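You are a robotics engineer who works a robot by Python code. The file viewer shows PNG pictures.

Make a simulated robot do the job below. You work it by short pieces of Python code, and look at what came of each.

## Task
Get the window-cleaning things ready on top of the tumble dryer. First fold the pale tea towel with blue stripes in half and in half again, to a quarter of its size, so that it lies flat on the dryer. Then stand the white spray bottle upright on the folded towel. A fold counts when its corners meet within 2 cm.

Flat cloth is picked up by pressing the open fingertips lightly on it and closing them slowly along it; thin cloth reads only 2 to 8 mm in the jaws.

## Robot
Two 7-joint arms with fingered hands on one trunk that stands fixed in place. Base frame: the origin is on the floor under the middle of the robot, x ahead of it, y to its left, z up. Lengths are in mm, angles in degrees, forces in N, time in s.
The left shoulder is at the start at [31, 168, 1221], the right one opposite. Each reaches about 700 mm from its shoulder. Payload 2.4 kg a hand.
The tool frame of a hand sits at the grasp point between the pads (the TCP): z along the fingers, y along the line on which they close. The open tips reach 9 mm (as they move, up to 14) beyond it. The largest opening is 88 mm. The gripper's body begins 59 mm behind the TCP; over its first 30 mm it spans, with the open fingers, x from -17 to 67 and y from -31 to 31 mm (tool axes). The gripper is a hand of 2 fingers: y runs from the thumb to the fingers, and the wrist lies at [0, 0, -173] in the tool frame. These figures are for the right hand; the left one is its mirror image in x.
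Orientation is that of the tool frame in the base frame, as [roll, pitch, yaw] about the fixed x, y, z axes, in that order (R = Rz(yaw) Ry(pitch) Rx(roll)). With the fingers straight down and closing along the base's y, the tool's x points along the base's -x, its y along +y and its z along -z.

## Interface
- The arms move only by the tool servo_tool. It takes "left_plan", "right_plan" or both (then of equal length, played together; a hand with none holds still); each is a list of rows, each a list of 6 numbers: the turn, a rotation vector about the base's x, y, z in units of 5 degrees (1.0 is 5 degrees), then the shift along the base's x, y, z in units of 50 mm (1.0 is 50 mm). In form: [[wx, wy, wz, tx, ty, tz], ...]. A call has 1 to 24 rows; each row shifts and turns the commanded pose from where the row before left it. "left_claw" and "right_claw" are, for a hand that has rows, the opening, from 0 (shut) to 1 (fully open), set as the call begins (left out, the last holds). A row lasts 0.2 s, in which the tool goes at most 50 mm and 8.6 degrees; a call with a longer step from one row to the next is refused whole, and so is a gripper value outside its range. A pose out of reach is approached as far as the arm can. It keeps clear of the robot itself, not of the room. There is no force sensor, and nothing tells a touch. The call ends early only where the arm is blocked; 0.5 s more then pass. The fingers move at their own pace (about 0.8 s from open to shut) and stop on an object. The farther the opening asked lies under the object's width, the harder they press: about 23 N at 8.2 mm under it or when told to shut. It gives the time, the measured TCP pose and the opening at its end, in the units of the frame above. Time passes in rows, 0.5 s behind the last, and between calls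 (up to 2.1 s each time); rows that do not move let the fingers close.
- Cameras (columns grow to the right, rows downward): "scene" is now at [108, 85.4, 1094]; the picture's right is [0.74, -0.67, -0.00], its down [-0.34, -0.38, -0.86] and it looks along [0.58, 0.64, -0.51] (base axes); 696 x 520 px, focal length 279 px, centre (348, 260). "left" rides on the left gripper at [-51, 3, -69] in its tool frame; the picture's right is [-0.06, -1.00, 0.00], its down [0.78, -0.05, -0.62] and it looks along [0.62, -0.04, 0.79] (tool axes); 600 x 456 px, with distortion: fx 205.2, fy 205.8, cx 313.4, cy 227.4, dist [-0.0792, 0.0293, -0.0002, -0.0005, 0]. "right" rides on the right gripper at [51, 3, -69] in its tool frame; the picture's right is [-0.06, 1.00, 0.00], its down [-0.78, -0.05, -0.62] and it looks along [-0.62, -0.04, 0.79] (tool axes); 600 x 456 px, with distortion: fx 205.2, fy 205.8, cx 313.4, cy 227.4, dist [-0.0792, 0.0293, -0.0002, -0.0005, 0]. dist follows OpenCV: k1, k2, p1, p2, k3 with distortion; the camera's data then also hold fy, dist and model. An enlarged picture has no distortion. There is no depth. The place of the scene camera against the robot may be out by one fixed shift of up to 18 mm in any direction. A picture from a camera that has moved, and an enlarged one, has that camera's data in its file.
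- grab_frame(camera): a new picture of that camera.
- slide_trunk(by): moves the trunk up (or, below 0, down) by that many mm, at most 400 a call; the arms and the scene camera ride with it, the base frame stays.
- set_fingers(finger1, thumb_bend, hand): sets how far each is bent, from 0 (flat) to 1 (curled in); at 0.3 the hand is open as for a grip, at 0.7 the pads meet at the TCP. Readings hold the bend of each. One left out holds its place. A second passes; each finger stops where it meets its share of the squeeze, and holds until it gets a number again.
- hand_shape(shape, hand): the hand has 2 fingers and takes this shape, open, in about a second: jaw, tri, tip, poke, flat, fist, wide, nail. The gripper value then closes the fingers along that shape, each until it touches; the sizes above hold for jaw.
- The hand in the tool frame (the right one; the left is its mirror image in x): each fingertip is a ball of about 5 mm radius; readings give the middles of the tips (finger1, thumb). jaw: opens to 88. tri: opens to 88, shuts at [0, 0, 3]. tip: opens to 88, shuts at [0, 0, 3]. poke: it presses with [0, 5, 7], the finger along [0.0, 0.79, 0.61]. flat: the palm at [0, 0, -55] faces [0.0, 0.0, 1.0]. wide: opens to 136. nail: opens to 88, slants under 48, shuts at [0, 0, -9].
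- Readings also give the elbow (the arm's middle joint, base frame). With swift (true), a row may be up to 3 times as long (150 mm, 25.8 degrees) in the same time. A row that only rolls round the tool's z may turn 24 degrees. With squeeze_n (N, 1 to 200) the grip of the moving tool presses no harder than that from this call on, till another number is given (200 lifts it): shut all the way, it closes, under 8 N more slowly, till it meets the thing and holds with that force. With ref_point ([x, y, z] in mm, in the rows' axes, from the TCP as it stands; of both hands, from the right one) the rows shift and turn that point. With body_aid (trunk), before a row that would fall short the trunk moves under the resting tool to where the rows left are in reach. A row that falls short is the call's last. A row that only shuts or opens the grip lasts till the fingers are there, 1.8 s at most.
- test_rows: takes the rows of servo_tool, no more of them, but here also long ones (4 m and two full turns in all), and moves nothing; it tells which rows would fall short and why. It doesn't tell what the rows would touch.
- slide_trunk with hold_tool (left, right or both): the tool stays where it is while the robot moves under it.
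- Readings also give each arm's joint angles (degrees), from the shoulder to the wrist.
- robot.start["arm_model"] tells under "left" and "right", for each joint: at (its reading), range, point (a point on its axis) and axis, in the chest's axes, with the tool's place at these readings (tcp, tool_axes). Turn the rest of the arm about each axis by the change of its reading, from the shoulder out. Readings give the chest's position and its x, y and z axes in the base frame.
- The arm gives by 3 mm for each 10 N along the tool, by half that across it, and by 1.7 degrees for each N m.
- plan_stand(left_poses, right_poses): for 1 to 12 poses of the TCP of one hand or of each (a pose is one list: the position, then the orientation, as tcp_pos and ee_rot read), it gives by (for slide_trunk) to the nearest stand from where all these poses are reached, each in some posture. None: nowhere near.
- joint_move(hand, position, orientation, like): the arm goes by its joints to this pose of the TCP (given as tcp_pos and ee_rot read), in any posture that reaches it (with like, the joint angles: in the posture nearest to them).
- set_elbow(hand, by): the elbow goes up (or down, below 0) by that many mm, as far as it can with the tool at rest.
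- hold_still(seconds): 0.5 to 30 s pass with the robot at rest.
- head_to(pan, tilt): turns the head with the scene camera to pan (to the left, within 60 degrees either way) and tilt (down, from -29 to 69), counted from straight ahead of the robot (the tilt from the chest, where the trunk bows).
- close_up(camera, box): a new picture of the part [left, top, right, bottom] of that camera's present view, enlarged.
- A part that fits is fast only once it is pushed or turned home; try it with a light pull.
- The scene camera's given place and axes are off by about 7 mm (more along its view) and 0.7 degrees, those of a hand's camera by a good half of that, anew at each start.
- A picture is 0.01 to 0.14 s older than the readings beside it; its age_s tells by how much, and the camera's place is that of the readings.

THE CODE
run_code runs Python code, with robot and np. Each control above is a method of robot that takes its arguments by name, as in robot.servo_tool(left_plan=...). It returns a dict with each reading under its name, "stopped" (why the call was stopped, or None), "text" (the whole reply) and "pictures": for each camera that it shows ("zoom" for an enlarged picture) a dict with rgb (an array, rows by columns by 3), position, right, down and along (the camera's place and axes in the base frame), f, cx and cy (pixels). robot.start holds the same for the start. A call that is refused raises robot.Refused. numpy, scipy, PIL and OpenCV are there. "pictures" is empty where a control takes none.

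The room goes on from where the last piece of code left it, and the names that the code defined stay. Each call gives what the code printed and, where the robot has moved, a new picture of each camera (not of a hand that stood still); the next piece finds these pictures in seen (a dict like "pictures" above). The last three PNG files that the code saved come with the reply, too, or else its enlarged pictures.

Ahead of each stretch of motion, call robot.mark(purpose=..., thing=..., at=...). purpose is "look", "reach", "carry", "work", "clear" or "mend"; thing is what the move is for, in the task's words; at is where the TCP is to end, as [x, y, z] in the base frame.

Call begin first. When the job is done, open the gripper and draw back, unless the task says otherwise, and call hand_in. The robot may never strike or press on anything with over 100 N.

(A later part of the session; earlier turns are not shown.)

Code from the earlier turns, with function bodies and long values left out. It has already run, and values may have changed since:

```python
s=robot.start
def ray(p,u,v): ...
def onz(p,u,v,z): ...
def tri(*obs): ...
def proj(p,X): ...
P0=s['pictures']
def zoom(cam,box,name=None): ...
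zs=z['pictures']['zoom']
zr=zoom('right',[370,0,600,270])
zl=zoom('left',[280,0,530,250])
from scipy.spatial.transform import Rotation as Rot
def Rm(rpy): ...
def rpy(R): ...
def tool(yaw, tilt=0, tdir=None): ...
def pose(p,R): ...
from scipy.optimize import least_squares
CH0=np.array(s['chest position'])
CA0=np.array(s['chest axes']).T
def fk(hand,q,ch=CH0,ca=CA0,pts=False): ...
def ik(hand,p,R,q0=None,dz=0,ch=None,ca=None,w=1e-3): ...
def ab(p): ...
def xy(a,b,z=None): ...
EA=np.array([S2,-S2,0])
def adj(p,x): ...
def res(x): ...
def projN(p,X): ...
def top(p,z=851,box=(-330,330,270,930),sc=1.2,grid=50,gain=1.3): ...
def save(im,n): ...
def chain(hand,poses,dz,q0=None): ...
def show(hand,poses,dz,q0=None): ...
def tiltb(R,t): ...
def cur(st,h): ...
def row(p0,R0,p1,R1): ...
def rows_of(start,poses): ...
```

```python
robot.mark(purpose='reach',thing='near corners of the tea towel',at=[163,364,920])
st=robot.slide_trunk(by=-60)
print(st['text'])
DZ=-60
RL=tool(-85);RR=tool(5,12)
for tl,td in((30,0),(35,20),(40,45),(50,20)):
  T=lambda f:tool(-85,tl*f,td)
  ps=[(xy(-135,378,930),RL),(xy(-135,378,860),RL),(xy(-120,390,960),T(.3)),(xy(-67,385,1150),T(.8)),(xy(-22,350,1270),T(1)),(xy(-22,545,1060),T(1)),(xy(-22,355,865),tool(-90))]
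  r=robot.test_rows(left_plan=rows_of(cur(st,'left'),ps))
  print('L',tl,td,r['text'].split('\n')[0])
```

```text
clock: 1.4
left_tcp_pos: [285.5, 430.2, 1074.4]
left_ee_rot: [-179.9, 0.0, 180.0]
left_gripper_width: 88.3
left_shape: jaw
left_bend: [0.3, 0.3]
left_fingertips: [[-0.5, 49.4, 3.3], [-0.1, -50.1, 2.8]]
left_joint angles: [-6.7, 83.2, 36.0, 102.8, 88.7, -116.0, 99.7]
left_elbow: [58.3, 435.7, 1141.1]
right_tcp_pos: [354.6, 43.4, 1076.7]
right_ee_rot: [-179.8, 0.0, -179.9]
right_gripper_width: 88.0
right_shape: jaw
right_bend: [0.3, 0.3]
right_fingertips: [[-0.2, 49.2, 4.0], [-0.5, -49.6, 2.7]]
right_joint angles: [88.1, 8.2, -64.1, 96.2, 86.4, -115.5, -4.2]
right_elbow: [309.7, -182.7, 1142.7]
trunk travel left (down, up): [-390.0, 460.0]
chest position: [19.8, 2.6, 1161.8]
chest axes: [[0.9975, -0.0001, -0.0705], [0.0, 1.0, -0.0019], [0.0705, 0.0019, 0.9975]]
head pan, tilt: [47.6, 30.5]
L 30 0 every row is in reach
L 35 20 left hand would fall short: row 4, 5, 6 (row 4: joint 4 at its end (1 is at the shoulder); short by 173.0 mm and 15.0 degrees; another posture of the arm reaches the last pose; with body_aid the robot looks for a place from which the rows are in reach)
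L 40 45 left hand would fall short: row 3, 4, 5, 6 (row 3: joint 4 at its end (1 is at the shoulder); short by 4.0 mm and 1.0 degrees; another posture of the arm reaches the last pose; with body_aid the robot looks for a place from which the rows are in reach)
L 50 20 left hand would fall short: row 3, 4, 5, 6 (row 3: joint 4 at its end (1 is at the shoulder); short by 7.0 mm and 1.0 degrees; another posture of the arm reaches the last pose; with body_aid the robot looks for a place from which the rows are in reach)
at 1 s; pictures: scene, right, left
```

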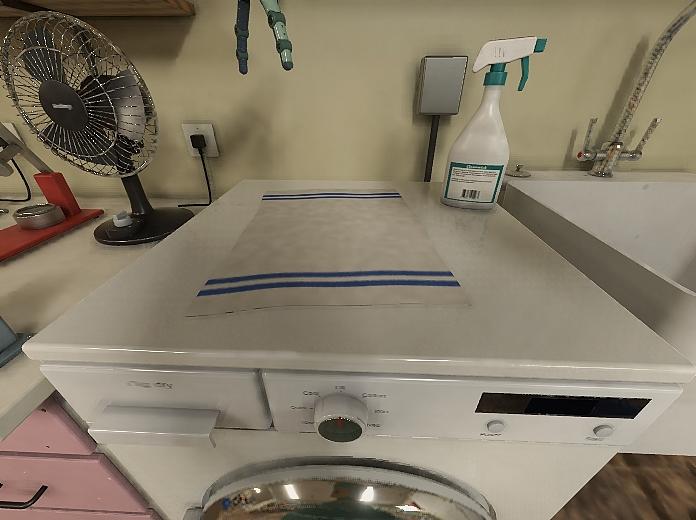

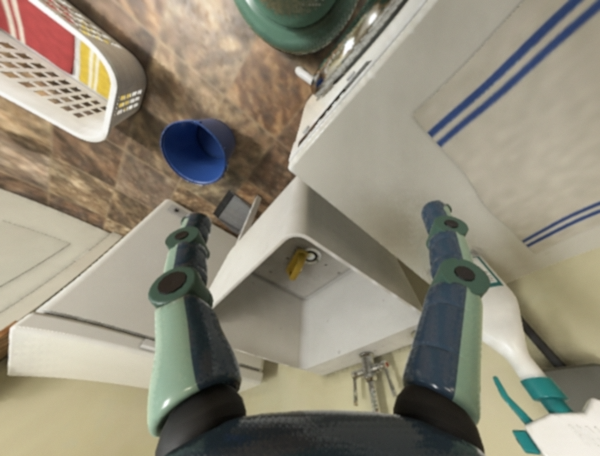

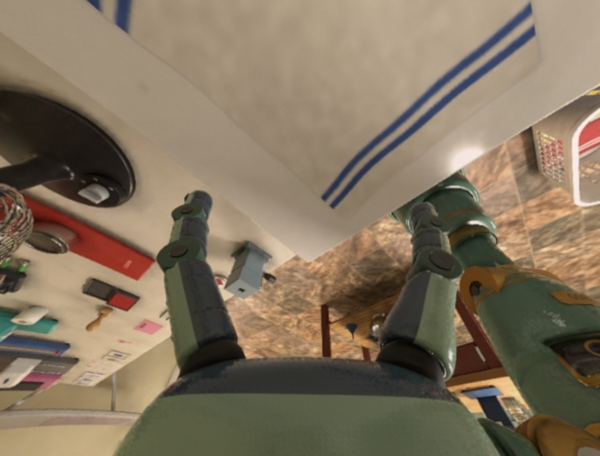

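```python
from scipy.spatial.transform import Slerp
from scipy.interpolate import PchipInterpolator, CubicSpline
CMD={h:cur(st,h) for h in('left','right')}
def path(start,wps,ns,ease=True):
    # smooth path through waypoints; ns rows per leg
    P=np.array([start[0]]+[np.array(w[0],float) for w in wps]);Rs=[start[1]]+[w[1] for w in wps]
    T=np.r_[0,np.cumsum(ns)].astype(float);N=int(T[-1])
    t=np.arange(1,N+1,dtype=float)
    if ease and N>3:
        w=np.ones(N);w[0]=.6;w[-1]=.45;w[-2]=.85;t=np.cumsum(w)/w.sum()*N
    t=np.minimum(t,N)
    pp=PchipInterpolator(T,P)(t) if len(T)>2 else P[0]+np.outer(t/N,P[1]-P[0])
    rr=Slerp(T,Rot.from_matrix(Rs))(t).as_matrix()
    return list(zip(pp,rr))
def mk(L=None,R=None,ns=None,ease=True):
    kw={};end={}
    for h,w in(('left',L),('right',R)):
        if w is not None:
            ps=path(CMD[h],w,ns,ease);kw[h+'_plan']=rows_of(CMD[h],ps);end[h]=ps[-1]
            a=np.array(kw[h+'_plan']);m1=np.linalg.norm(a[:,:3],axis=1).max()*5;m2=np.linalg.norm(a[:,3:],axis=1).max()*50
            assert m1<8.6 and m2<50,(h,m1,m2)
    return kw,end
def rep(r):
    for h in('left','right'):
        p,R=cur(r,h)
        print(h,'ab',ab(p),'d',ab(p-CMD[h][0]),'drot',np.degrees(Rot.from_matrix(R@CMD[h][1].T).as_rotvec()),'w',r[h+'_gripper_width'],'tips',r[h+'_fingertips'],'elb',ab(r[h+'_elbow']).round(),'q',np.round(r[h+'_joint angles']))
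    print('t',r['clock'],'stopped',r['stopped'],'chest',r['chest position'])
def go(L=None,R=None,ns=None,ease=True,test=False,quiet=False,**k):
    global st
    kw,end=mk(L,R,ns,ease)
    tx=robot.test_rows(**kw)['text']
    if test or 'fall short' in tx:
        print('TEST:',tx);return None
    st=robot.servo_tool(**kw,**k);CMD.update(end)
    if not quiet or st['stopped']: rep(st)
    return st
RL=tool(-82);RR=tool(3.5,13)
GL=xy(-138.5,381,0);GR=xy(99,405,0)
robot.mark(purpose='reach',thing='near corners of the tea towel',at=list(GL+[0,0,905]))
go(L=[(GL+[0,0,905],RL)],R=[(GR+[0,0,905],RR)],ns=[12],left_claw=.6,right_claw=.6)
```

```text
TEST: right hand would fall short: row 12 (row 12: joint 2 at its end (1 is at the shoulder); short by 3.0 mm and 0.0 degrees; the last pose is in reach with the trunk moved by -50.0 mm; with body_aid the robot looks for a place from which the rows are in reach)
left fingertips at the last pose, as now bent (base frame): [[218.0, 372.0, 903.0], [120.0, 358.0, 903.0]]
right fingertips at the last pose, as now bent (base frame): [[354.0, 265.0, 900.0], [360.0, 166.0, 901.0]]
at 1 s; pictures: scene
```

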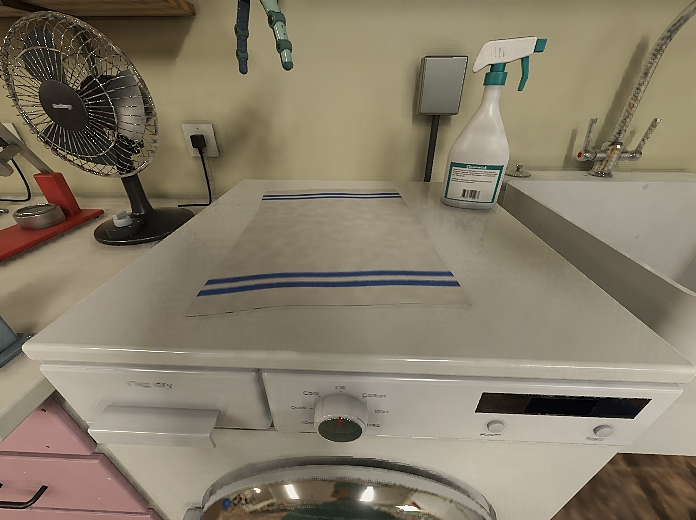

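```python
for yw,t in((3.5,20),(3.5,25),(12,20),(15,20),(15,25),(20,20),(20,25)):
    R_=tool(yw,t);out=[]
    for ex in (0,10,20):
        G=GR+[0,ex,0]
        tx=robot.test_rows(right_plan=rows_of(CMD['right'],[(G+[0,0,905],R_),(G+[0,0,855],R_)]))['text']
        out.append('ok' if 'fall short' not in tx else tx[tx.find('short by'):][:18])
    print(yw,t,out)
```

```text
3.5 20 ['ok', 'short by 8.0 mm an', 'short by 22.0 mm a']
3.5 25 ['ok', 'short by 5.0 mm an', 'short by 19.0 mm a']
12 20 ['ok', 'short by 20.0 mm a', 'short by 11.0 mm a']
15 20 ['ok', 'ok', 'short by 7.0 mm an']
15 25 ['ok', 'ok', 'short by 36.0 mm a']
20 20 ['ok', 'ok', 'short by 39.0 mm a']
20 25 ['ok', 'ok', 'ok']
at 1 s; pictures: scene
```

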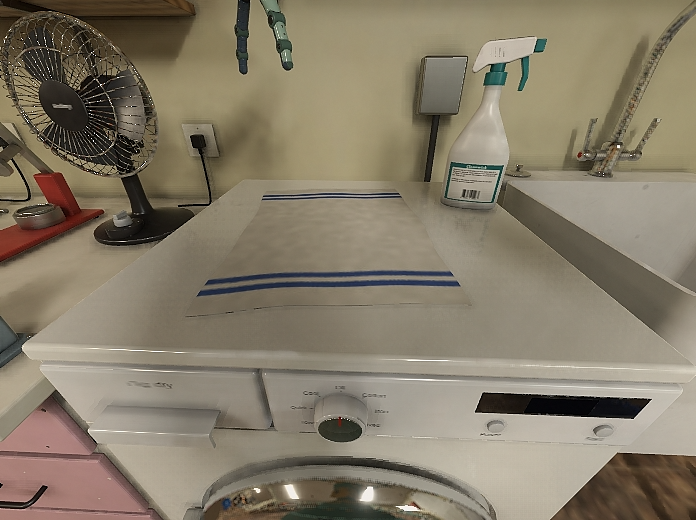

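```python
RL=tool(-88);RR=tool(15,20)
GL=xy(-135,380,0);GR=xy(96,402,0)
robot.mark(purpose='reach',thing='near corners of the tea towel',at=list(GL+[0,0,900]))
go(L=[(GL+[0,0,900],RL)],R=[(GR+[0,0,900]-RR[:,2]*[1,1,0]*10,RR)],ns=[12],left_claw=.6,right_claw=.6)
```

```text
left ab [-133.1  377.5  899.8] d [ 1.9 -2.5 -0.2] drot [-0.1 -0.   0.1] w 51.7 tips [[-0.7, 31.7, 2.9], [-0.1, -31.9, 2.9]] elb [-337.  224. 1064.] q [-53.  52.  50. 136.  67. -95.  16.]
right ab [ 93.6 399.  897.8] d [-0.7 -0.  -2.2] drot [0.2 0.3 0.1] w 51.7 tips [[-0.2, 31.4, 3.9], [0.3, -31.1, 2.9]] elb [ 233.  155. 1096.] q [ 80. -20. -98.  71.  59. -79.  -9.]
t 4.7 stopped None chest [20.5, 3.3, 1159.4]
at 5 s; pictures: scene, right, left
```

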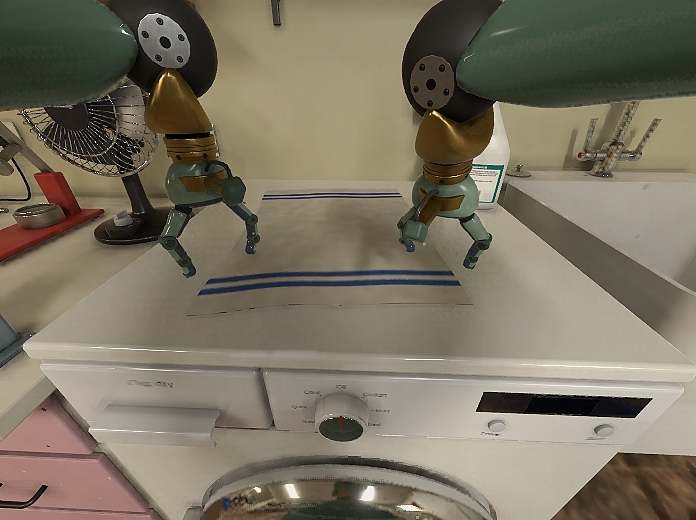

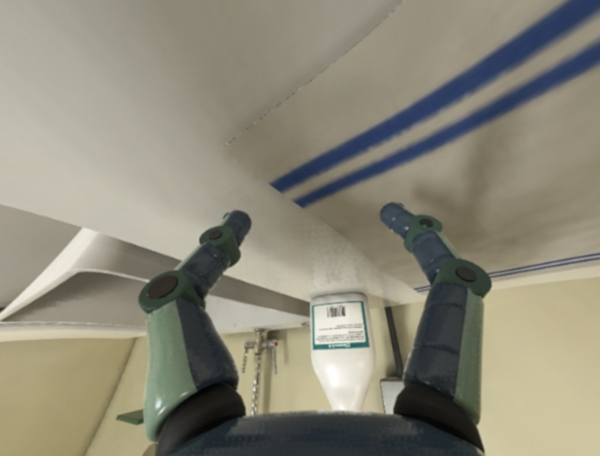

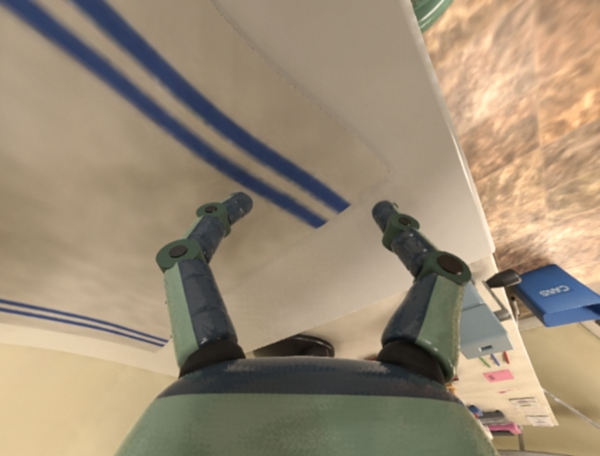

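```python
P2=dict(seen)
zr2=zoom('right',[200,110,360,230]);zl2=zoom('left',[270,130,430,250]);zs2=zoom('scene',[150,200,510,340])
```

```text
at 5 s; pictures: 092_zoom.png, 093_zoom.png, 094_zoom.png
```

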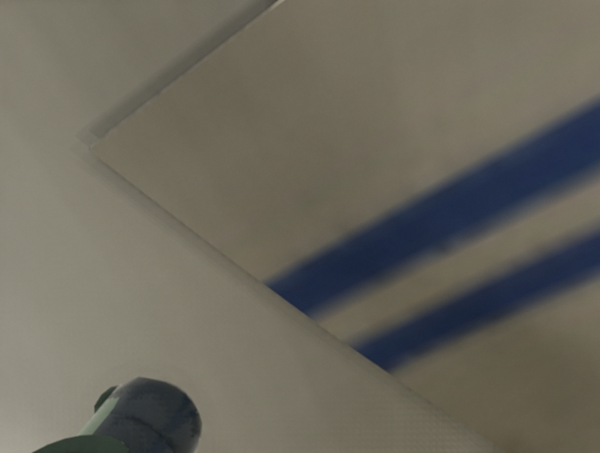

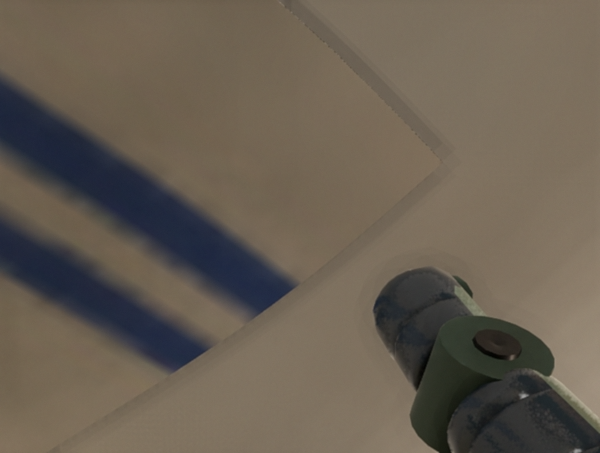

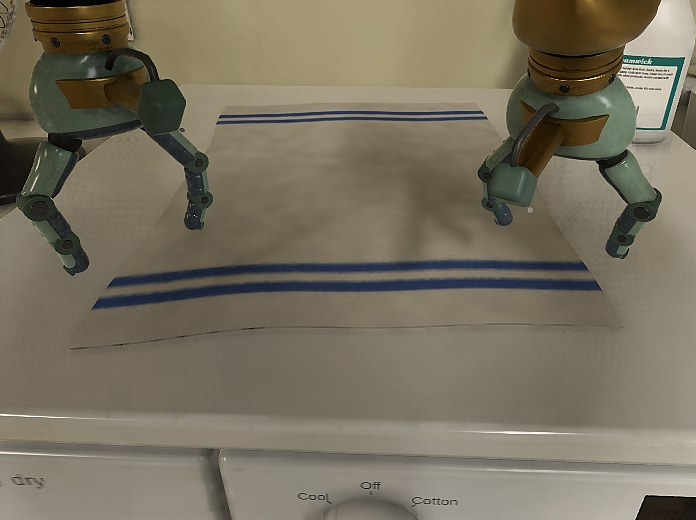

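```python
def adjc(p,x):
    q=dict(p);B=np.array([p['right'],p['down'],p['along']]).T
    R=Rot.from_rotvec(B@np.radians(x[3:6])).as_matrix()
    q['position']=p['position']+B@x[:3]
    for k in('right','down','along'): q[k]=R@p[k]
    return q
def tips(r,h):
    p,R=cur(r,h);return [p+R@np.array(t) for t in r[h+'_fingertips']]
obs=[[('s',zs,610,376),('r',zr,214,183),('l',zl,472,121),('r',zr2,91,150),('s',zs2,622,327)],
[('s',zs,588,327),('r',zr,240,214),('l',zl,455,75),('r',zr2,287,300),('s',zs2,599,285)],
[('s',zs,574,303),('r',zr,254,228),('l',zl,445,45),('r',zr2,368,358),('s',zs2,585,265)],
[('s',zs,70,351),('l',zl,161,348),('l',zl2,276,302),('s',zs2,96,303)],
[('s',zs,86,325),('l',zl,148,335),('l',zl2,194,359),('s',zs2,110,283)],
[('s',zs,50,405),('l',zl2,443,162),('s',zs2,70,349)],
[('s',zs,477,113),('r',zr,391,375)],[('s',zs,473,105),('r',zr,398,382)],
[('s',zs,188,120),('l',P0['left'],159,39)],[('s',zs,190,111),('l',P0['left'],139,20)]]
tl,tr=tips(st,'left'),tips(st,'right')
for t in tl+tr: print(proj(zs2,t))
print(proj(zr2,tr[1]),proj(zl2,tl[1]),[proj(P2['right'],t) for t in tr],[proj(P2['left'],t) for t in tl])
known=[]
def res(x):
    cx={'s':x[:6],'l':x[6:12],'r':x[12:18]};z=x[18];r=[]
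    for i,o in enumerate(obs):
        X=np.r_[x[19+2*i:21+2*i],z]
        for c,p,u,v in o: r+=list((proj(adjc(p,cx[c]),X)-[u,v])/(1.5 if p['f']<700 else 2.5))
    for c,p,u,v,X,sg in known: r+=list((proj(adjc(p,cx[c]),X)-[u,v])/sg)
    r+=list(x[:3]/10)+list(x[3:6]/.5)+list(x[6:9]/2.5)+list(x[9:12]/.3)+list(x[12:15]/2.5)+list(x[15:18]/.3)
    return np.array(r)
x0=np.r_[np.zeros(18),850,np.concatenate([onz(*o[0][1:],845)[:2] for o in obs])]
r=least_squares(res,x0);x=r.x
print(x[:6],x[6:12],x[12:18],x[18],np.sqrt(np.linalg.inv(r.jac.T@r.jac)[18,18]));print(r.fun)
print([ab(x[19+2*i:21+2*i]) for i in range(len(obs))])
for t in tl+tr: print(proj(adjc(zs2,x[:6]),t))
```

```text
[176.2 204.2]
[ 52.  245.2]
[494.2 202.1]
[607.4 231.1]
[179.4 404.8] [421.7 340.2] [array([388.5, 209.8]), array([245.6, 217.1])] [array([233.6, 211.4]), array([384.7, 219.9])]
[-9.8 -9.9 -7.8 -0.4  0.4  0.1] [-1.7  3.5 -2.3 -0.2  0.2  0.1] [ 2.7 -2.6  4.3  0.  -0.3 -0.3] 850.0386622140409 1.8456338305579565
[-0.   0.5 -0.   0.7 -0.7  1.1  0.1  0.1  0.9 -1.  -0.8  0.1 -0.7 -0.6
  0.8 -0.7 -0.  -0.2 -0.4 -0.1  0.1  0.1 -0.8 -0.4  0.5 -0.1  0.6 -0.
  0.1  0.3  1.1 -0.  -0.2 -0.   0.   0.1 -0.8  0.5 -0.1  0.3  0.1  0.4
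 -0.2  0.1  0.1 -0.  -0.4 -0.1 -0.1 -0.3 -0.2 -0.4 -0.  -0.1 -0.  -0.
 -0.   0.2  0.   0.2 -0.  -0.1  0.1 -0.   0.8  0.1 -0.5  0.7 -1.  -1.
 -0.8 -0.8  0.8  0.2 -0.7  1.4 -0.9 -0.5  0.5  0.3  1.1 -1.   1.7  0.
 -0.9 -0.9]
[array([131.4, 373. ]), array([129.3, 411.6]), array([127.2, 433.2]), array([-171.8,  380.2]), array([-172.6,  401.1]), array([-166. ,  342.3]), array([101.7, 733.6]), array([ 99.7, 754.1]), array([-198.6,  703.3]), array([-201.8,  725.9])]
[194.5 219.3]
[ 76.6 262. ]
[504.4 216.3]
[615.5 246.1]
at 5 s; pictures: none, as the robot has not moved
```

```python
print(proj(adjc(zr2,x[12:18]),tr[1]),proj(adjc(zl2,x[6:12]),tl[1]))
known=[('s',zs2,194,222,tl[0],2),('s',zs2,78,264,tl[1],2),('s',zs2,504,217,tr[0],2),('s',zs2,618,251,tr[1],2),
       ('r',zr2,163,413,tr[1],10),('l',zl2,414,305,tl[1],10)]
r=least_squares(res,x);x=r.x
print(x[:6],x[6:12],x[12:18],x[18],np.sqrt(np.linalg.inv(r.jac.T@r.jac)[18,18]))
print([ab(x[19+2*i:21+2*i]) for i in range(len(obs))])
CX={'scene':x[:6].copy(),'left':x[6:12].copy(),'right':x[12:18].copy()}
def cam(c,p=None): return adjc(seen[c] if p is None else p,CX[c])
print([ab(t) for t in tl+tr])
```

```text
[147.  424.2] [426.9 309.3]
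[-10.3 -11.5  -8.4  -0.4   0.4   0.1] [-1.2  3.9 -3.  -0.3  0.2  0.1] [ 2.6 -1.3  3.2  0.1 -0.2 -0.3] 851.9174453006293 0.8613236705894722
[array([131.1, 372.5]), array([128.9, 411. ]), array([126.8, 432.6]), array([-171.6,  379.6]), array([-172.4,  400.3]), array([-165.9,  341.9]), array([101.2, 732.3]), array([ 99.3, 752.7]), array([-198.1,  701.8]), array([-201.2,  724.3])]
[array([-111. ,  400.2,  896.9]), array([-154.7,  354. ,  896.9]), array([ 67.1, 416. , 894.4]), array([120.8, 384.1, 894.8])]
at 5 s; pictures: none, as the robot has not moved
```

```python
pl=CMD['left'][0].copy();pr=CMD['right'][0].copy()
pl+=xy(-1.5,-1.5,0);pr+=xy(2,-0.5,0)
robot.mark(purpose='reach',thing='near corners of the tea towel',at=[pl[0],pl[1],858])
go(L=[(np.r_[pl[:2],866],RL),(np.r_[pl[:2],857.5],RL)],R=[(np.r_[pr[:2],868],RR),(np.r_[pr[:2],859.5],RR)],ns=[3,3],ease=False)
zoom('scene',[150,220,290,330]);zoom('scene',[380,220,520,330]);
```

```text
left ab [-136.2  375.6  859.5] d [ 0.3 -2.9  2. ] drot [ 0.  -0.2  0.1] w 51.5 tips [[-0.7, 31.7, 2.9], [-0.1, -31.9, 2.9]] elb [-329.  211. 1045.] q [-49.  49.  39. 131.  59. -90.  12.]
right ab [ 96.7 397.  859.9] d [ 0.4 -1.5  0.4] drot [0.2 0.2 0. ] w 51.6 tips [[-0.1, 32.4, 2.6], [0.3, -31.1, 2.9]] elb [ 225.  155. 1078.] q [  75.  -20. -102.   67.   56.  -74.  -10.]
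t 6.1 stopped None chest [20.0, 2.1, 1162.9]
at 6 s; pictures: scene, right, left, 097_zoom.png, 098_zoom.png
```

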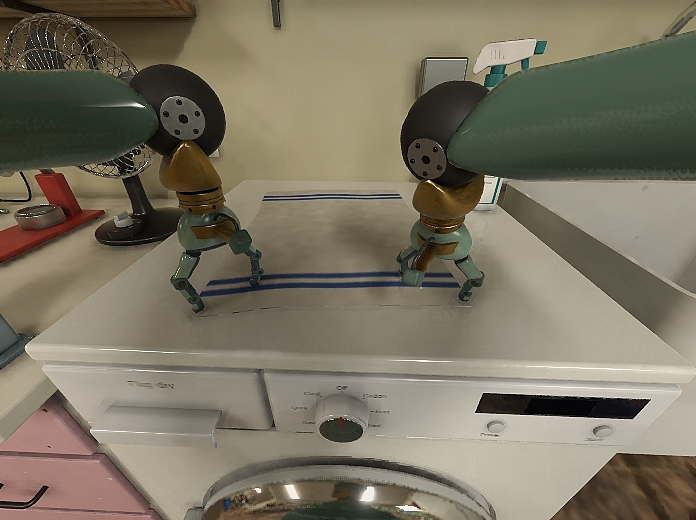

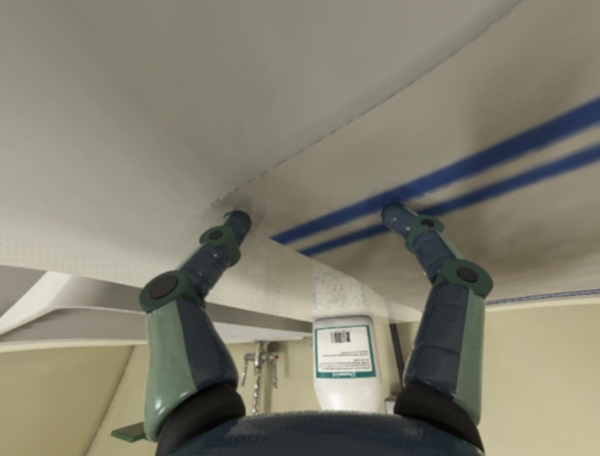

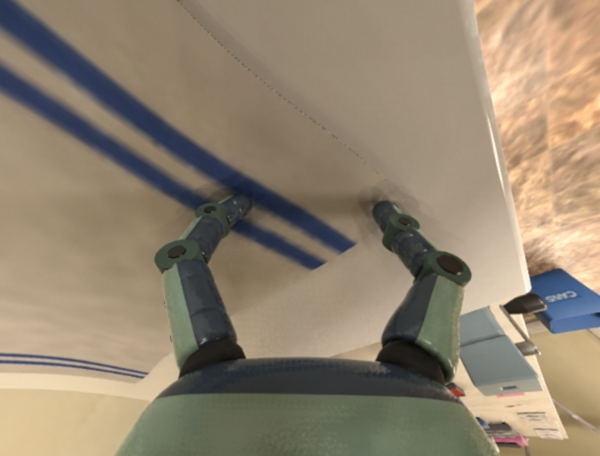

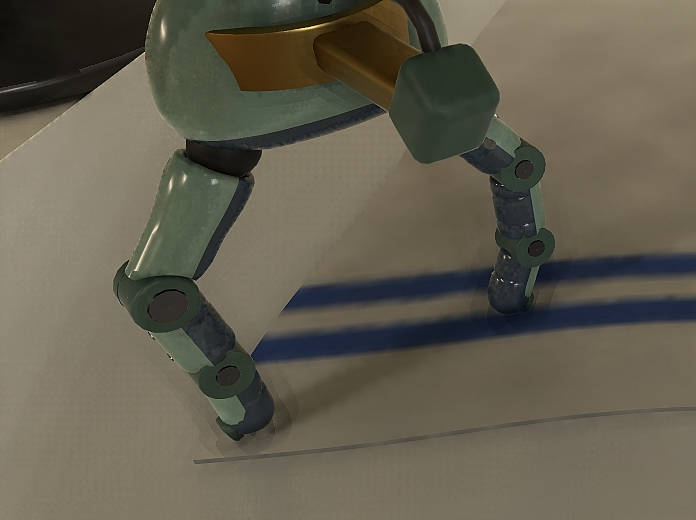

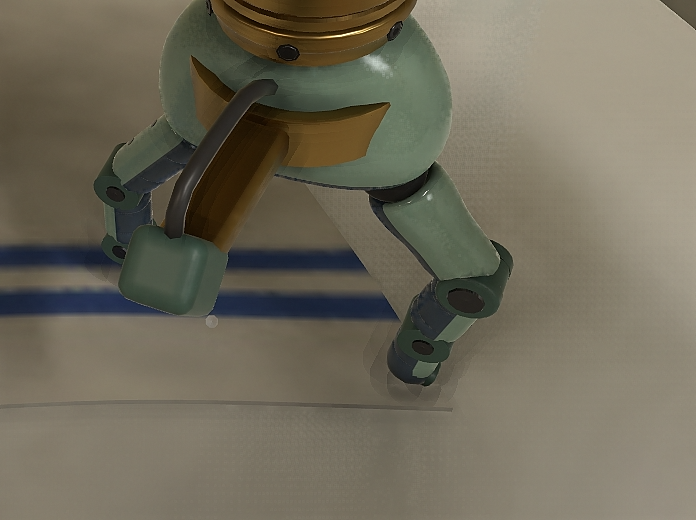

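```python
robot.mark(purpose='reach',thing='near corners of the tea towel',at=list(CMD['left'][0]+xy(30,2,0)))
def shift(dl=None,dr=None,n=1,**k):
    L=None if dl is None else [(CMD['left'][0]+xy(*dl),CMD['left'][1])]
    R=None if dr is None else [(CMD['right'][0]+xy(*dr),CMD['right'][1])]
    return go(L,R,ns=[n],**k)
shift((7.5,.5,-.7),(-2,-1,-.7),left_claw=.45,right_claw=.45,squeeze_n=7)
shift((7.5,.5,0),(-2,-1,0),left_claw=.3,right_claw=.3)
zoom('scene',[150,220,290,330]);zoom('scene',[380,220,520,330]);
```

```text
left ab [-130.   376.   859.9] d [-1.  -3.   3.1] drot [ 0.  -0.1  0.1] w 44.2 tips [[0.8, 26.9, 3.7], [-0.9, -27.6, 2.9]] elb [-327.  219. 1046.] q [-48.  50.  38. 131.  59. -91.  14.]
right ab [ 94.8 396.3 859.9] d [ 0.5 -1.2  1.1] drot [0.2 0.2 0.1] w 46.4 tips [[0.2, 28.2, 2.8], [0.0, -28.1, 2.9]] elb [ 223.  154. 1078.] q [  75.  -20. -102.   67.   56.  -74.  -10.]
t 6.8 stopped None chest [19.8, 2.0, 1162.8]
left ab [-121.5  376.5  858.9] d [ 0.  -3.   2.1] drot [ 0. -0. -0.] w 23.4 tips [[0.7, 14.0, 1.4], [-0.7, -15.9, 1.5]] elb [-323.  226. 1043.] q [-46.  51.  36. 132.  58. -91.  16.]
right ab [ 92.3 394.9 858.9] d [-0.  -1.6  0.1] drot [0.2 0.3 0.2] w 22.4 tips [[0.1, 13.9, 2.8], [0.3, -15.5, 2.1]] elb [ 221.  155. 1078.] q [  75.  -20. -102.   68.   55.  -75.   -9.]
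t 7.6 stopped None chest [19.8, 1.7, 1162.9]
at 8 s; pictures: scene, right, left, 104_zoom.png, 105_zoom.png
```

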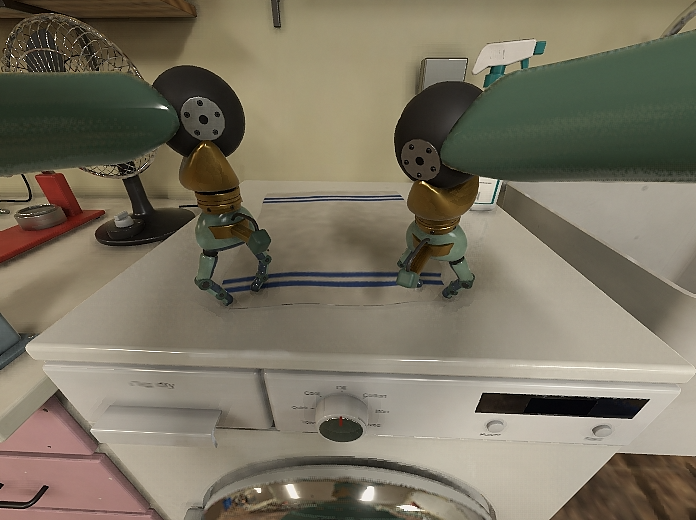

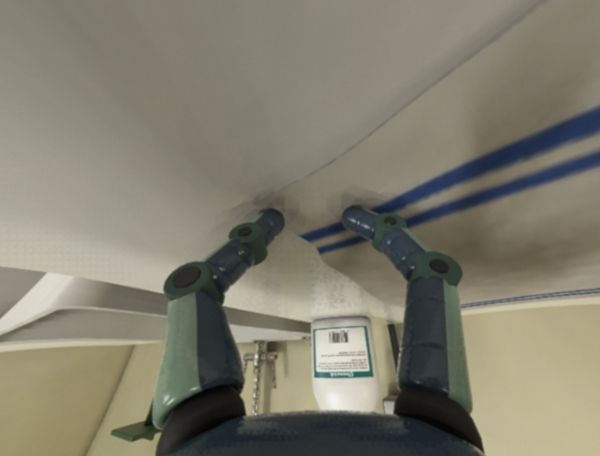

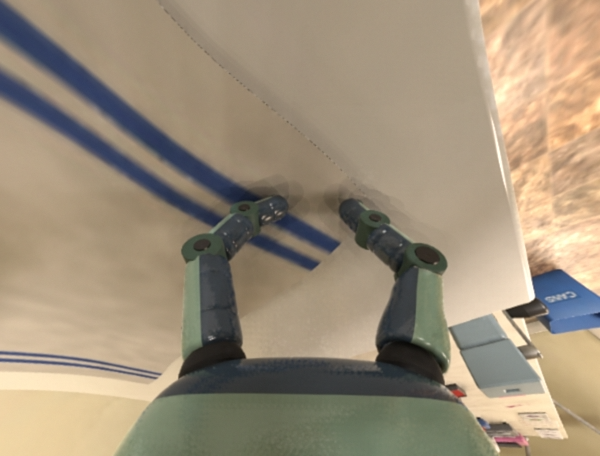

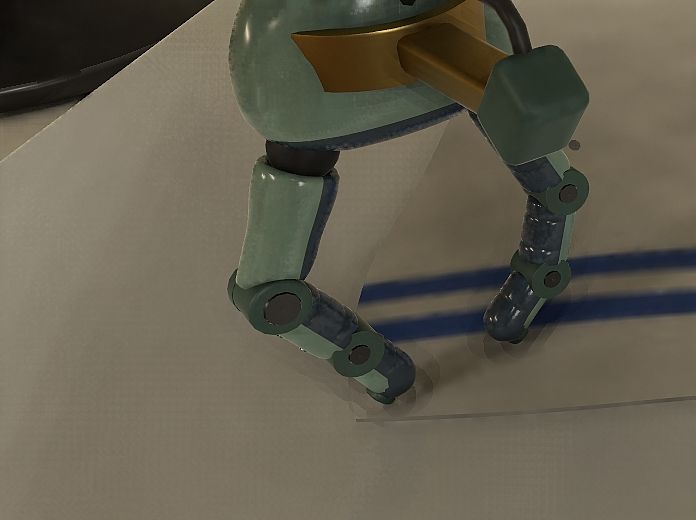

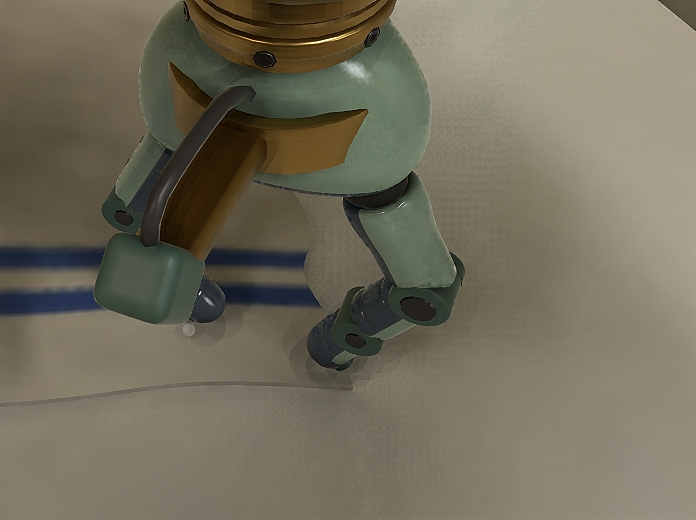

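```python
a=zoom('left',[230,150,400,280]);b=zoom('right',[230,150,400,280]);c=zoom('scene',[150,170,510,340])
save(np.hstack([a['rgb'],b['rgb']]),'h.png')
save(np.vstack([top(cam('scene',zs2),box=(-220,180,310,520),sc=2.2),top(cam('scene',c),box=(-220,180,310,520),sc=2.2)]),'t.png')
```

```text
at 8 s; pictures: h.png, t.png
```

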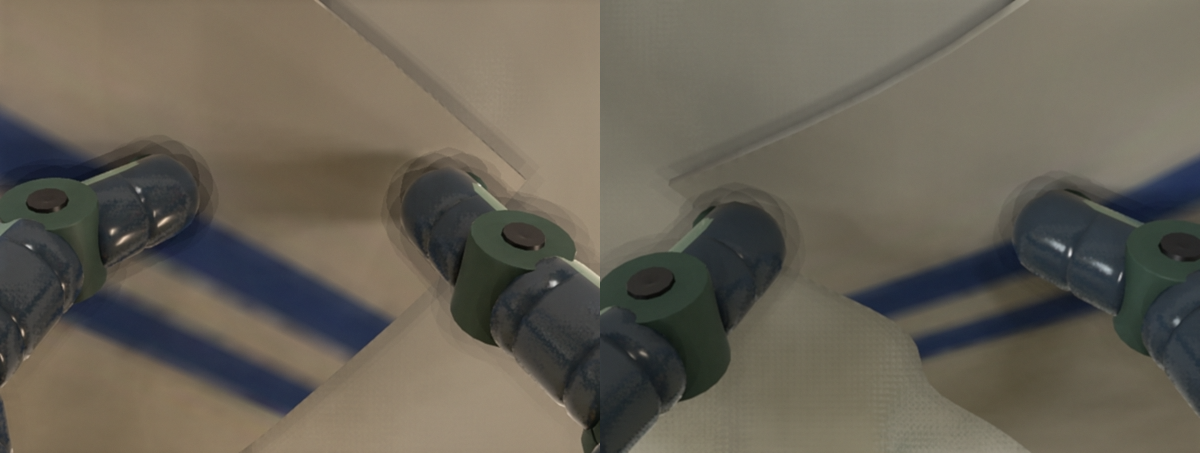

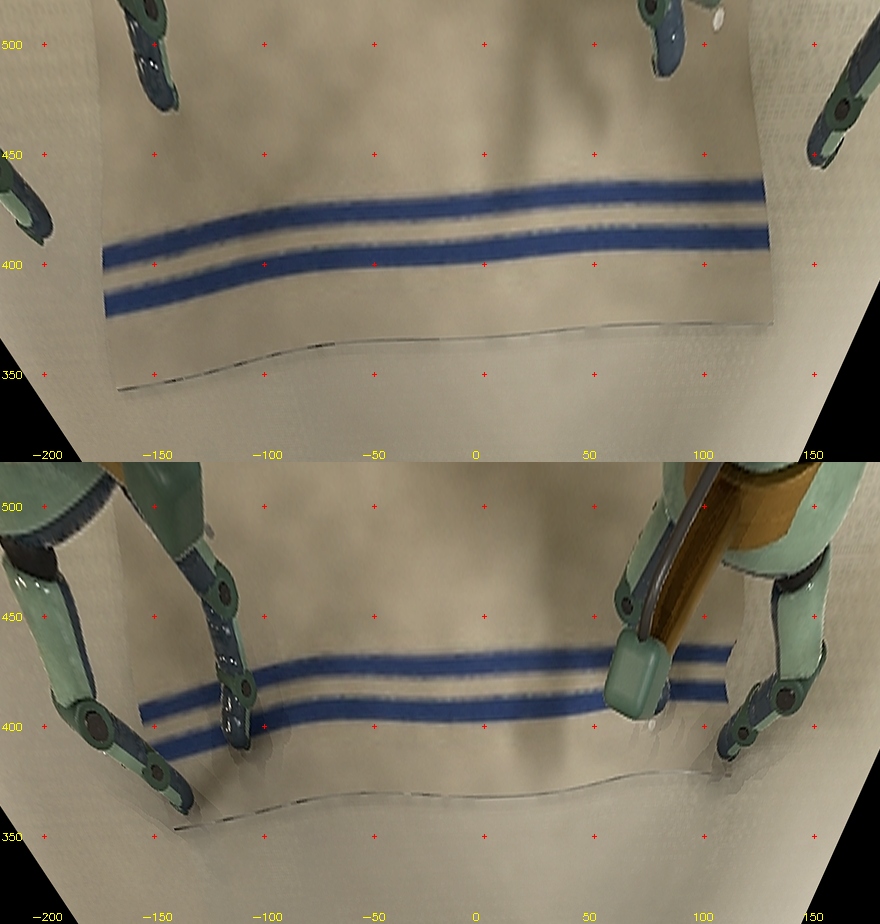

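```python
shift((3,0,-.3),(0,0,-.3),left_claw=.14,right_claw=.14)
shift((0,0,0),(0,0,0),left_claw=0,right_claw=0,squeeze_n=25)
a=zoom('left',[230,150,400,280]);b=zoom('right',[230,150,400,280]);c=zoom('scene',[170,220,310,330]);d=zoom('scene',[370,220,510,330])
save(np.hstack([a['rgb'],b['rgb']]),'h.png');save(np.hstack([c['rgb'],d['rgb']]),'s.png')
```

```text
left ab [-117.2  377.9  859.1] d [ 1.3 -1.6  2.6] drot [ 0. -0. -0.] w 17.3 tips [[-0.3, 13.4, 2.9], [0.6, -12.2, 3.2]] elb [-322.  229. 1040.] q [-45.  52.  35. 131.  59. -91.  17.]
right ab [ 92.2 395.4 859.2] d [-0.1 -1.1  0.7] drot [0.1 0.2 0.2] w 17.3 tips [[-0.5, 12.9, 2.3], [0.2, -12.6, 2.6]] elb [ 221.  155. 1078.] q [  75.  -20. -102.   68.   56.  -75.   -9.]
t 8.9 stopped None chest [19.8, 1.7, 1162.7]
left ab [-117.5  377.1  860.2] d [ 1.  -2.4  3.7] drot [ 0. -0. -0.] w 0.0 tips [[0.2, 1.3, 3.5], [-0.1, -5.0, 2.9]] elb [-322.  230. 1042.] q [-45.  52.  35. 131.  59. -91.  17.]
right ab [ 93.2 394.4 861.7] d [ 0.9 -2.1  3.2] drot [0.2 0.2 0.1] w 0.1 tips [[-0.2, 1.6, 4.3], [-0.3, -2.1, 4.0]] elb [ 221.  155. 1078.] q [  75.  -20. -102.   68.   56.  -75.   -9.]
t 10.4 stopped None chest [17.4, 1.7, 1162.4]
at 11 s; pictures: scene, right, left, h.png, s.png
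```

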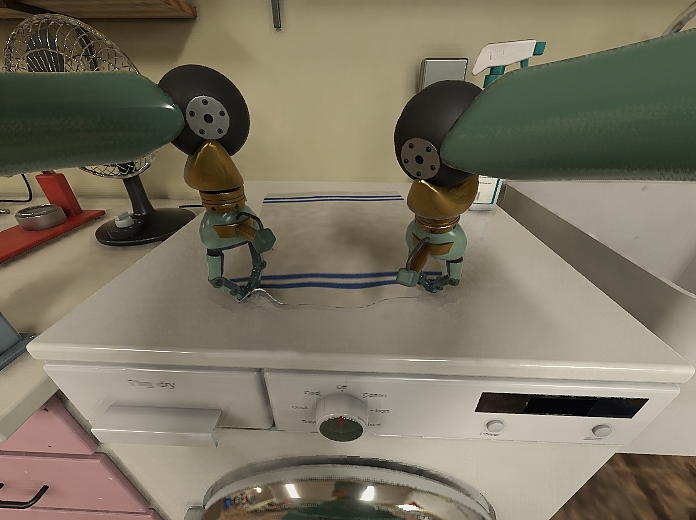

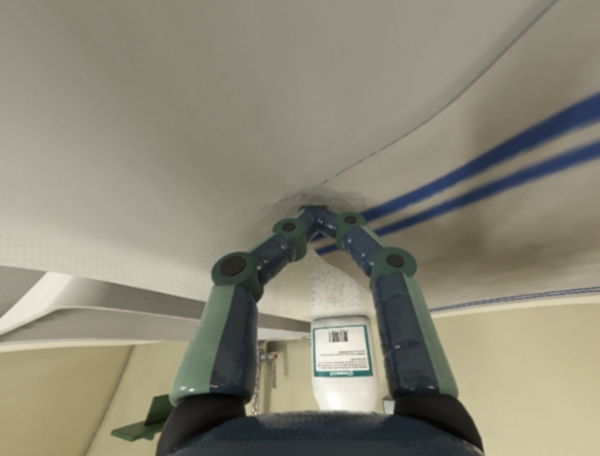

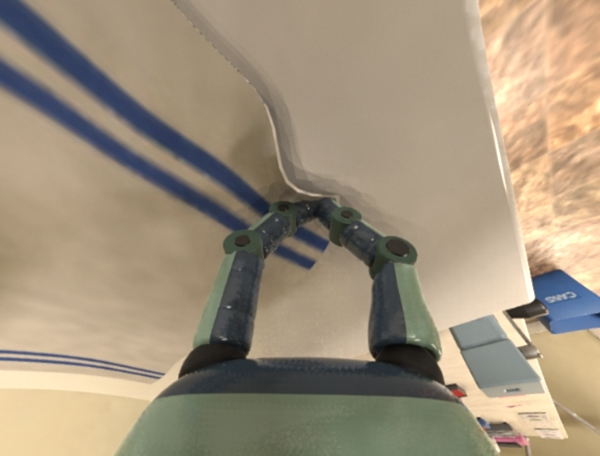

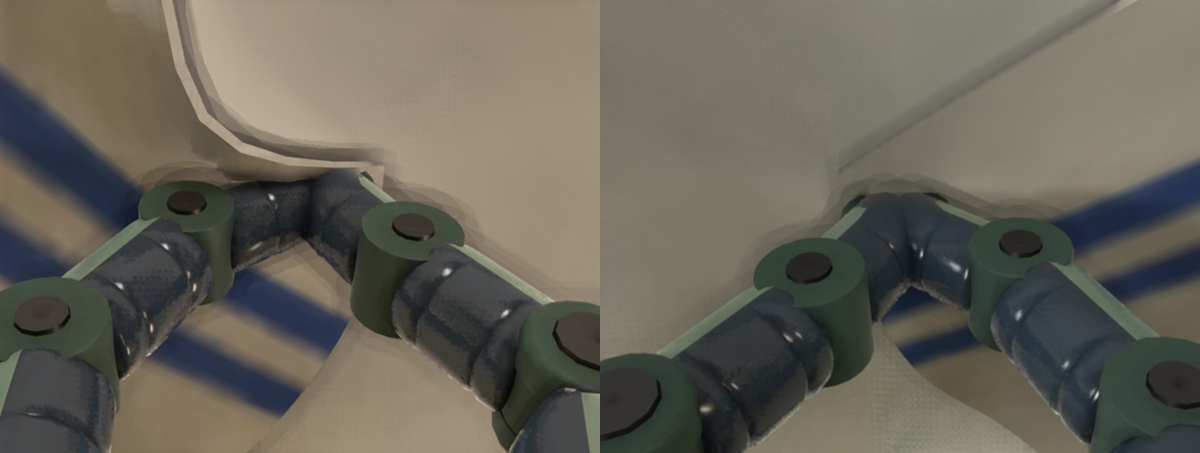

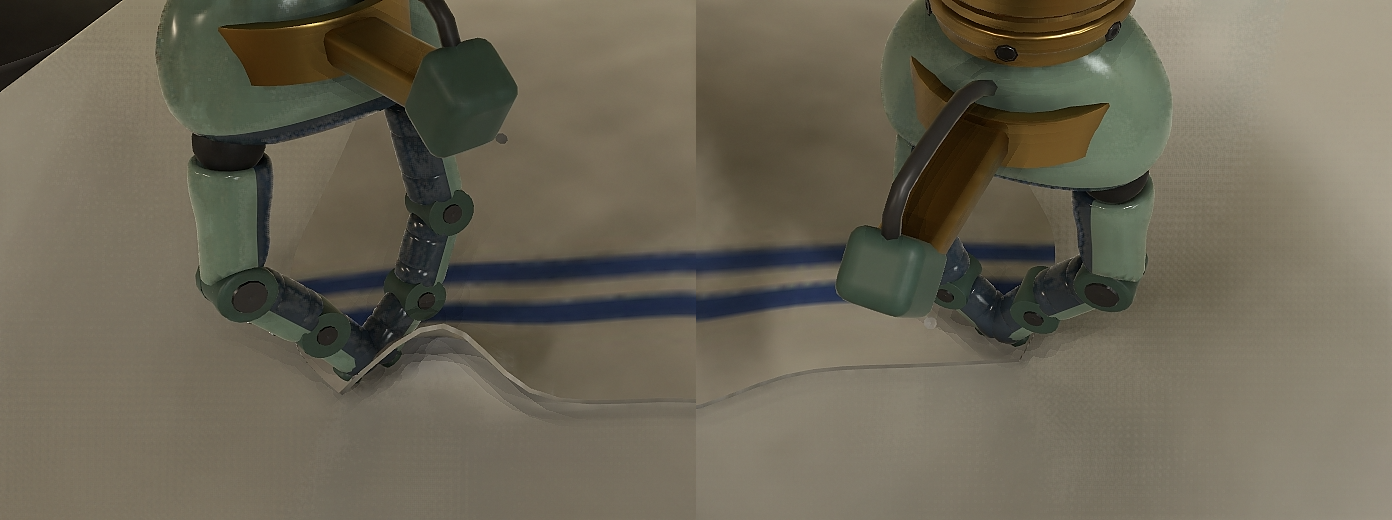

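```python
robot.mark(purpose='work',thing='tea towel, first fold',at=list(CMD['left'][0]+[0,0,22]))
shift((0,0,22),(0,0,22),n=3,ease=False)
def views():
    a=zoom('left',[230,150,400,280]);b=zoom('right',[230,150,400,280])
    save(np.hstack([a['rgb'],b['rgb']]),'h.png')
    out=[]
    for h in('left','right'):
        u,v=proj(cam('scene'),cur(st,h)[0]);u=int(np.clip(u,70,626));v=int(np.clip(v,55,465))
        out.append(zoom('scene',[u-70,v-55,u+70,v+55])['rgb'])
    save(np.hstack(out),'s.png')
views()
```

```text
left ab [-118.3  375.7  879.2] d [ 0.2 -3.8  0.7] drot [ 0. -0. -0.] w 0.0 tips [[0.8, 4.5, 5.4], [0.0, -0.6, 3.2]] elb [-325.  228. 1045.] q [-46.  52.  39. 134.  61. -95.  18.]
right ab [ 93.4 395.5 881. ] d [ 1.1 -1.1  0.5] drot [0.2 0.3 0.1] w 0.1 tips [[-0.2, 1.6, 4.3], [-0.3, 1.8, 1.4]] elb [ 231.  157. 1085.] q [ 78. -20. -99.  70.  57. -77.  -9.]
t 11.8 stopped None chest [20.1, 2.3, 1160.2]
at 12 s; pictures: scene, right, left, h.png, s.png
```

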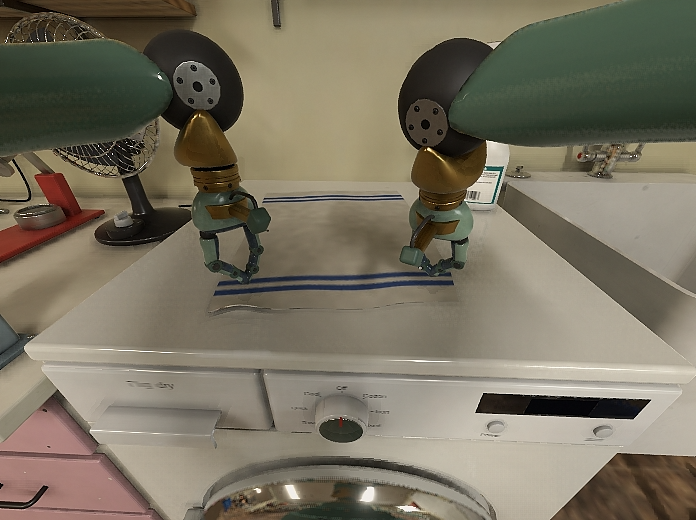

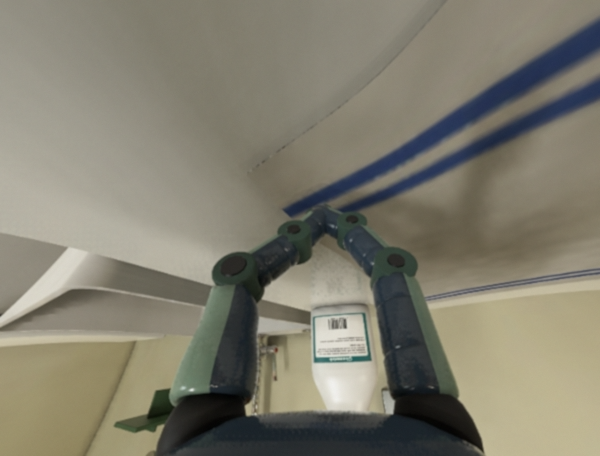

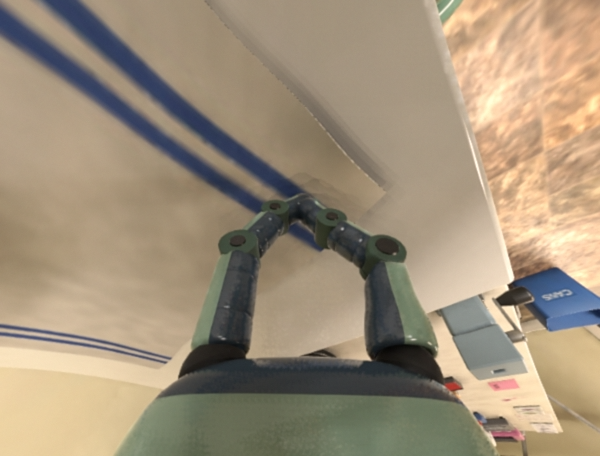

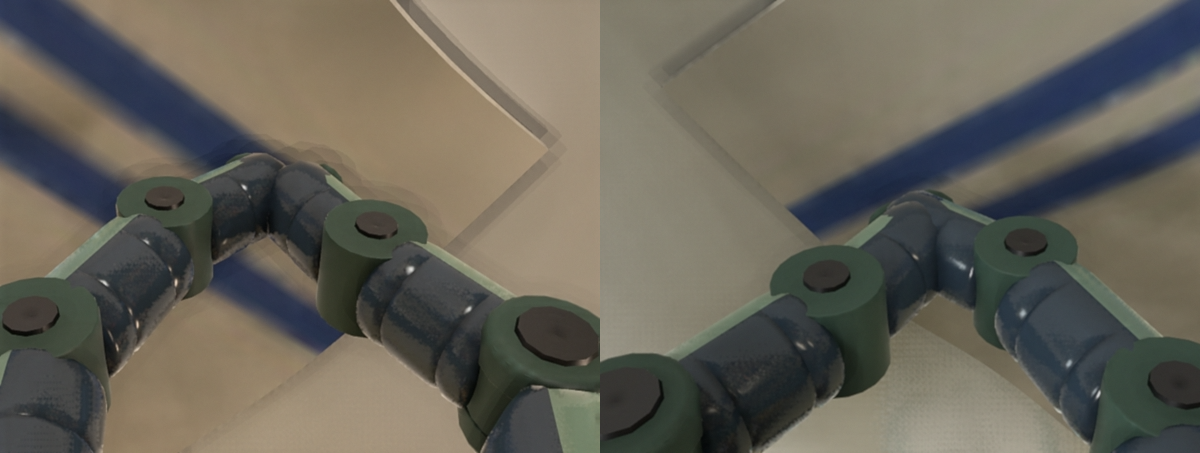

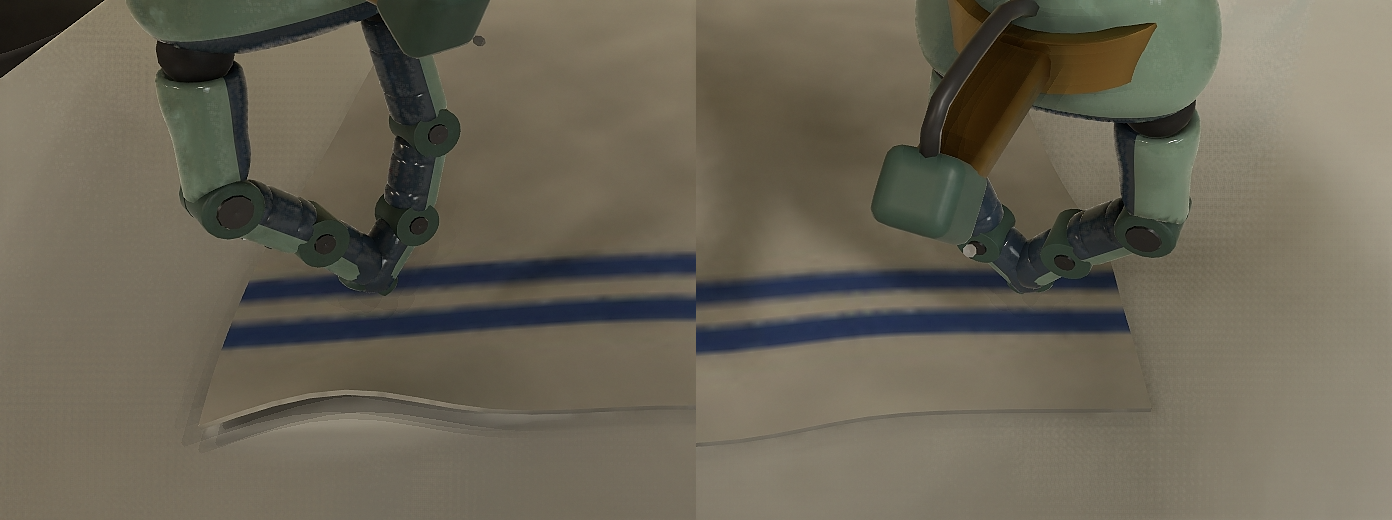

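```python
c=zoom('scene',[190,230,480,340])
save(top(cam('scene',c),box=(-220,180,310,480),sc=3),'t.png')
d=zoom('scene',[200,285,300,330]);save(np.clip(d['rgb']*1.5,0,255).astype('u1'),'d.png')
e=zoom('left',[200,0,440,220]);save(e['rgb'],'e.png')
```

```text
at 16 s; pictures: t.png, d.png, e.png
```

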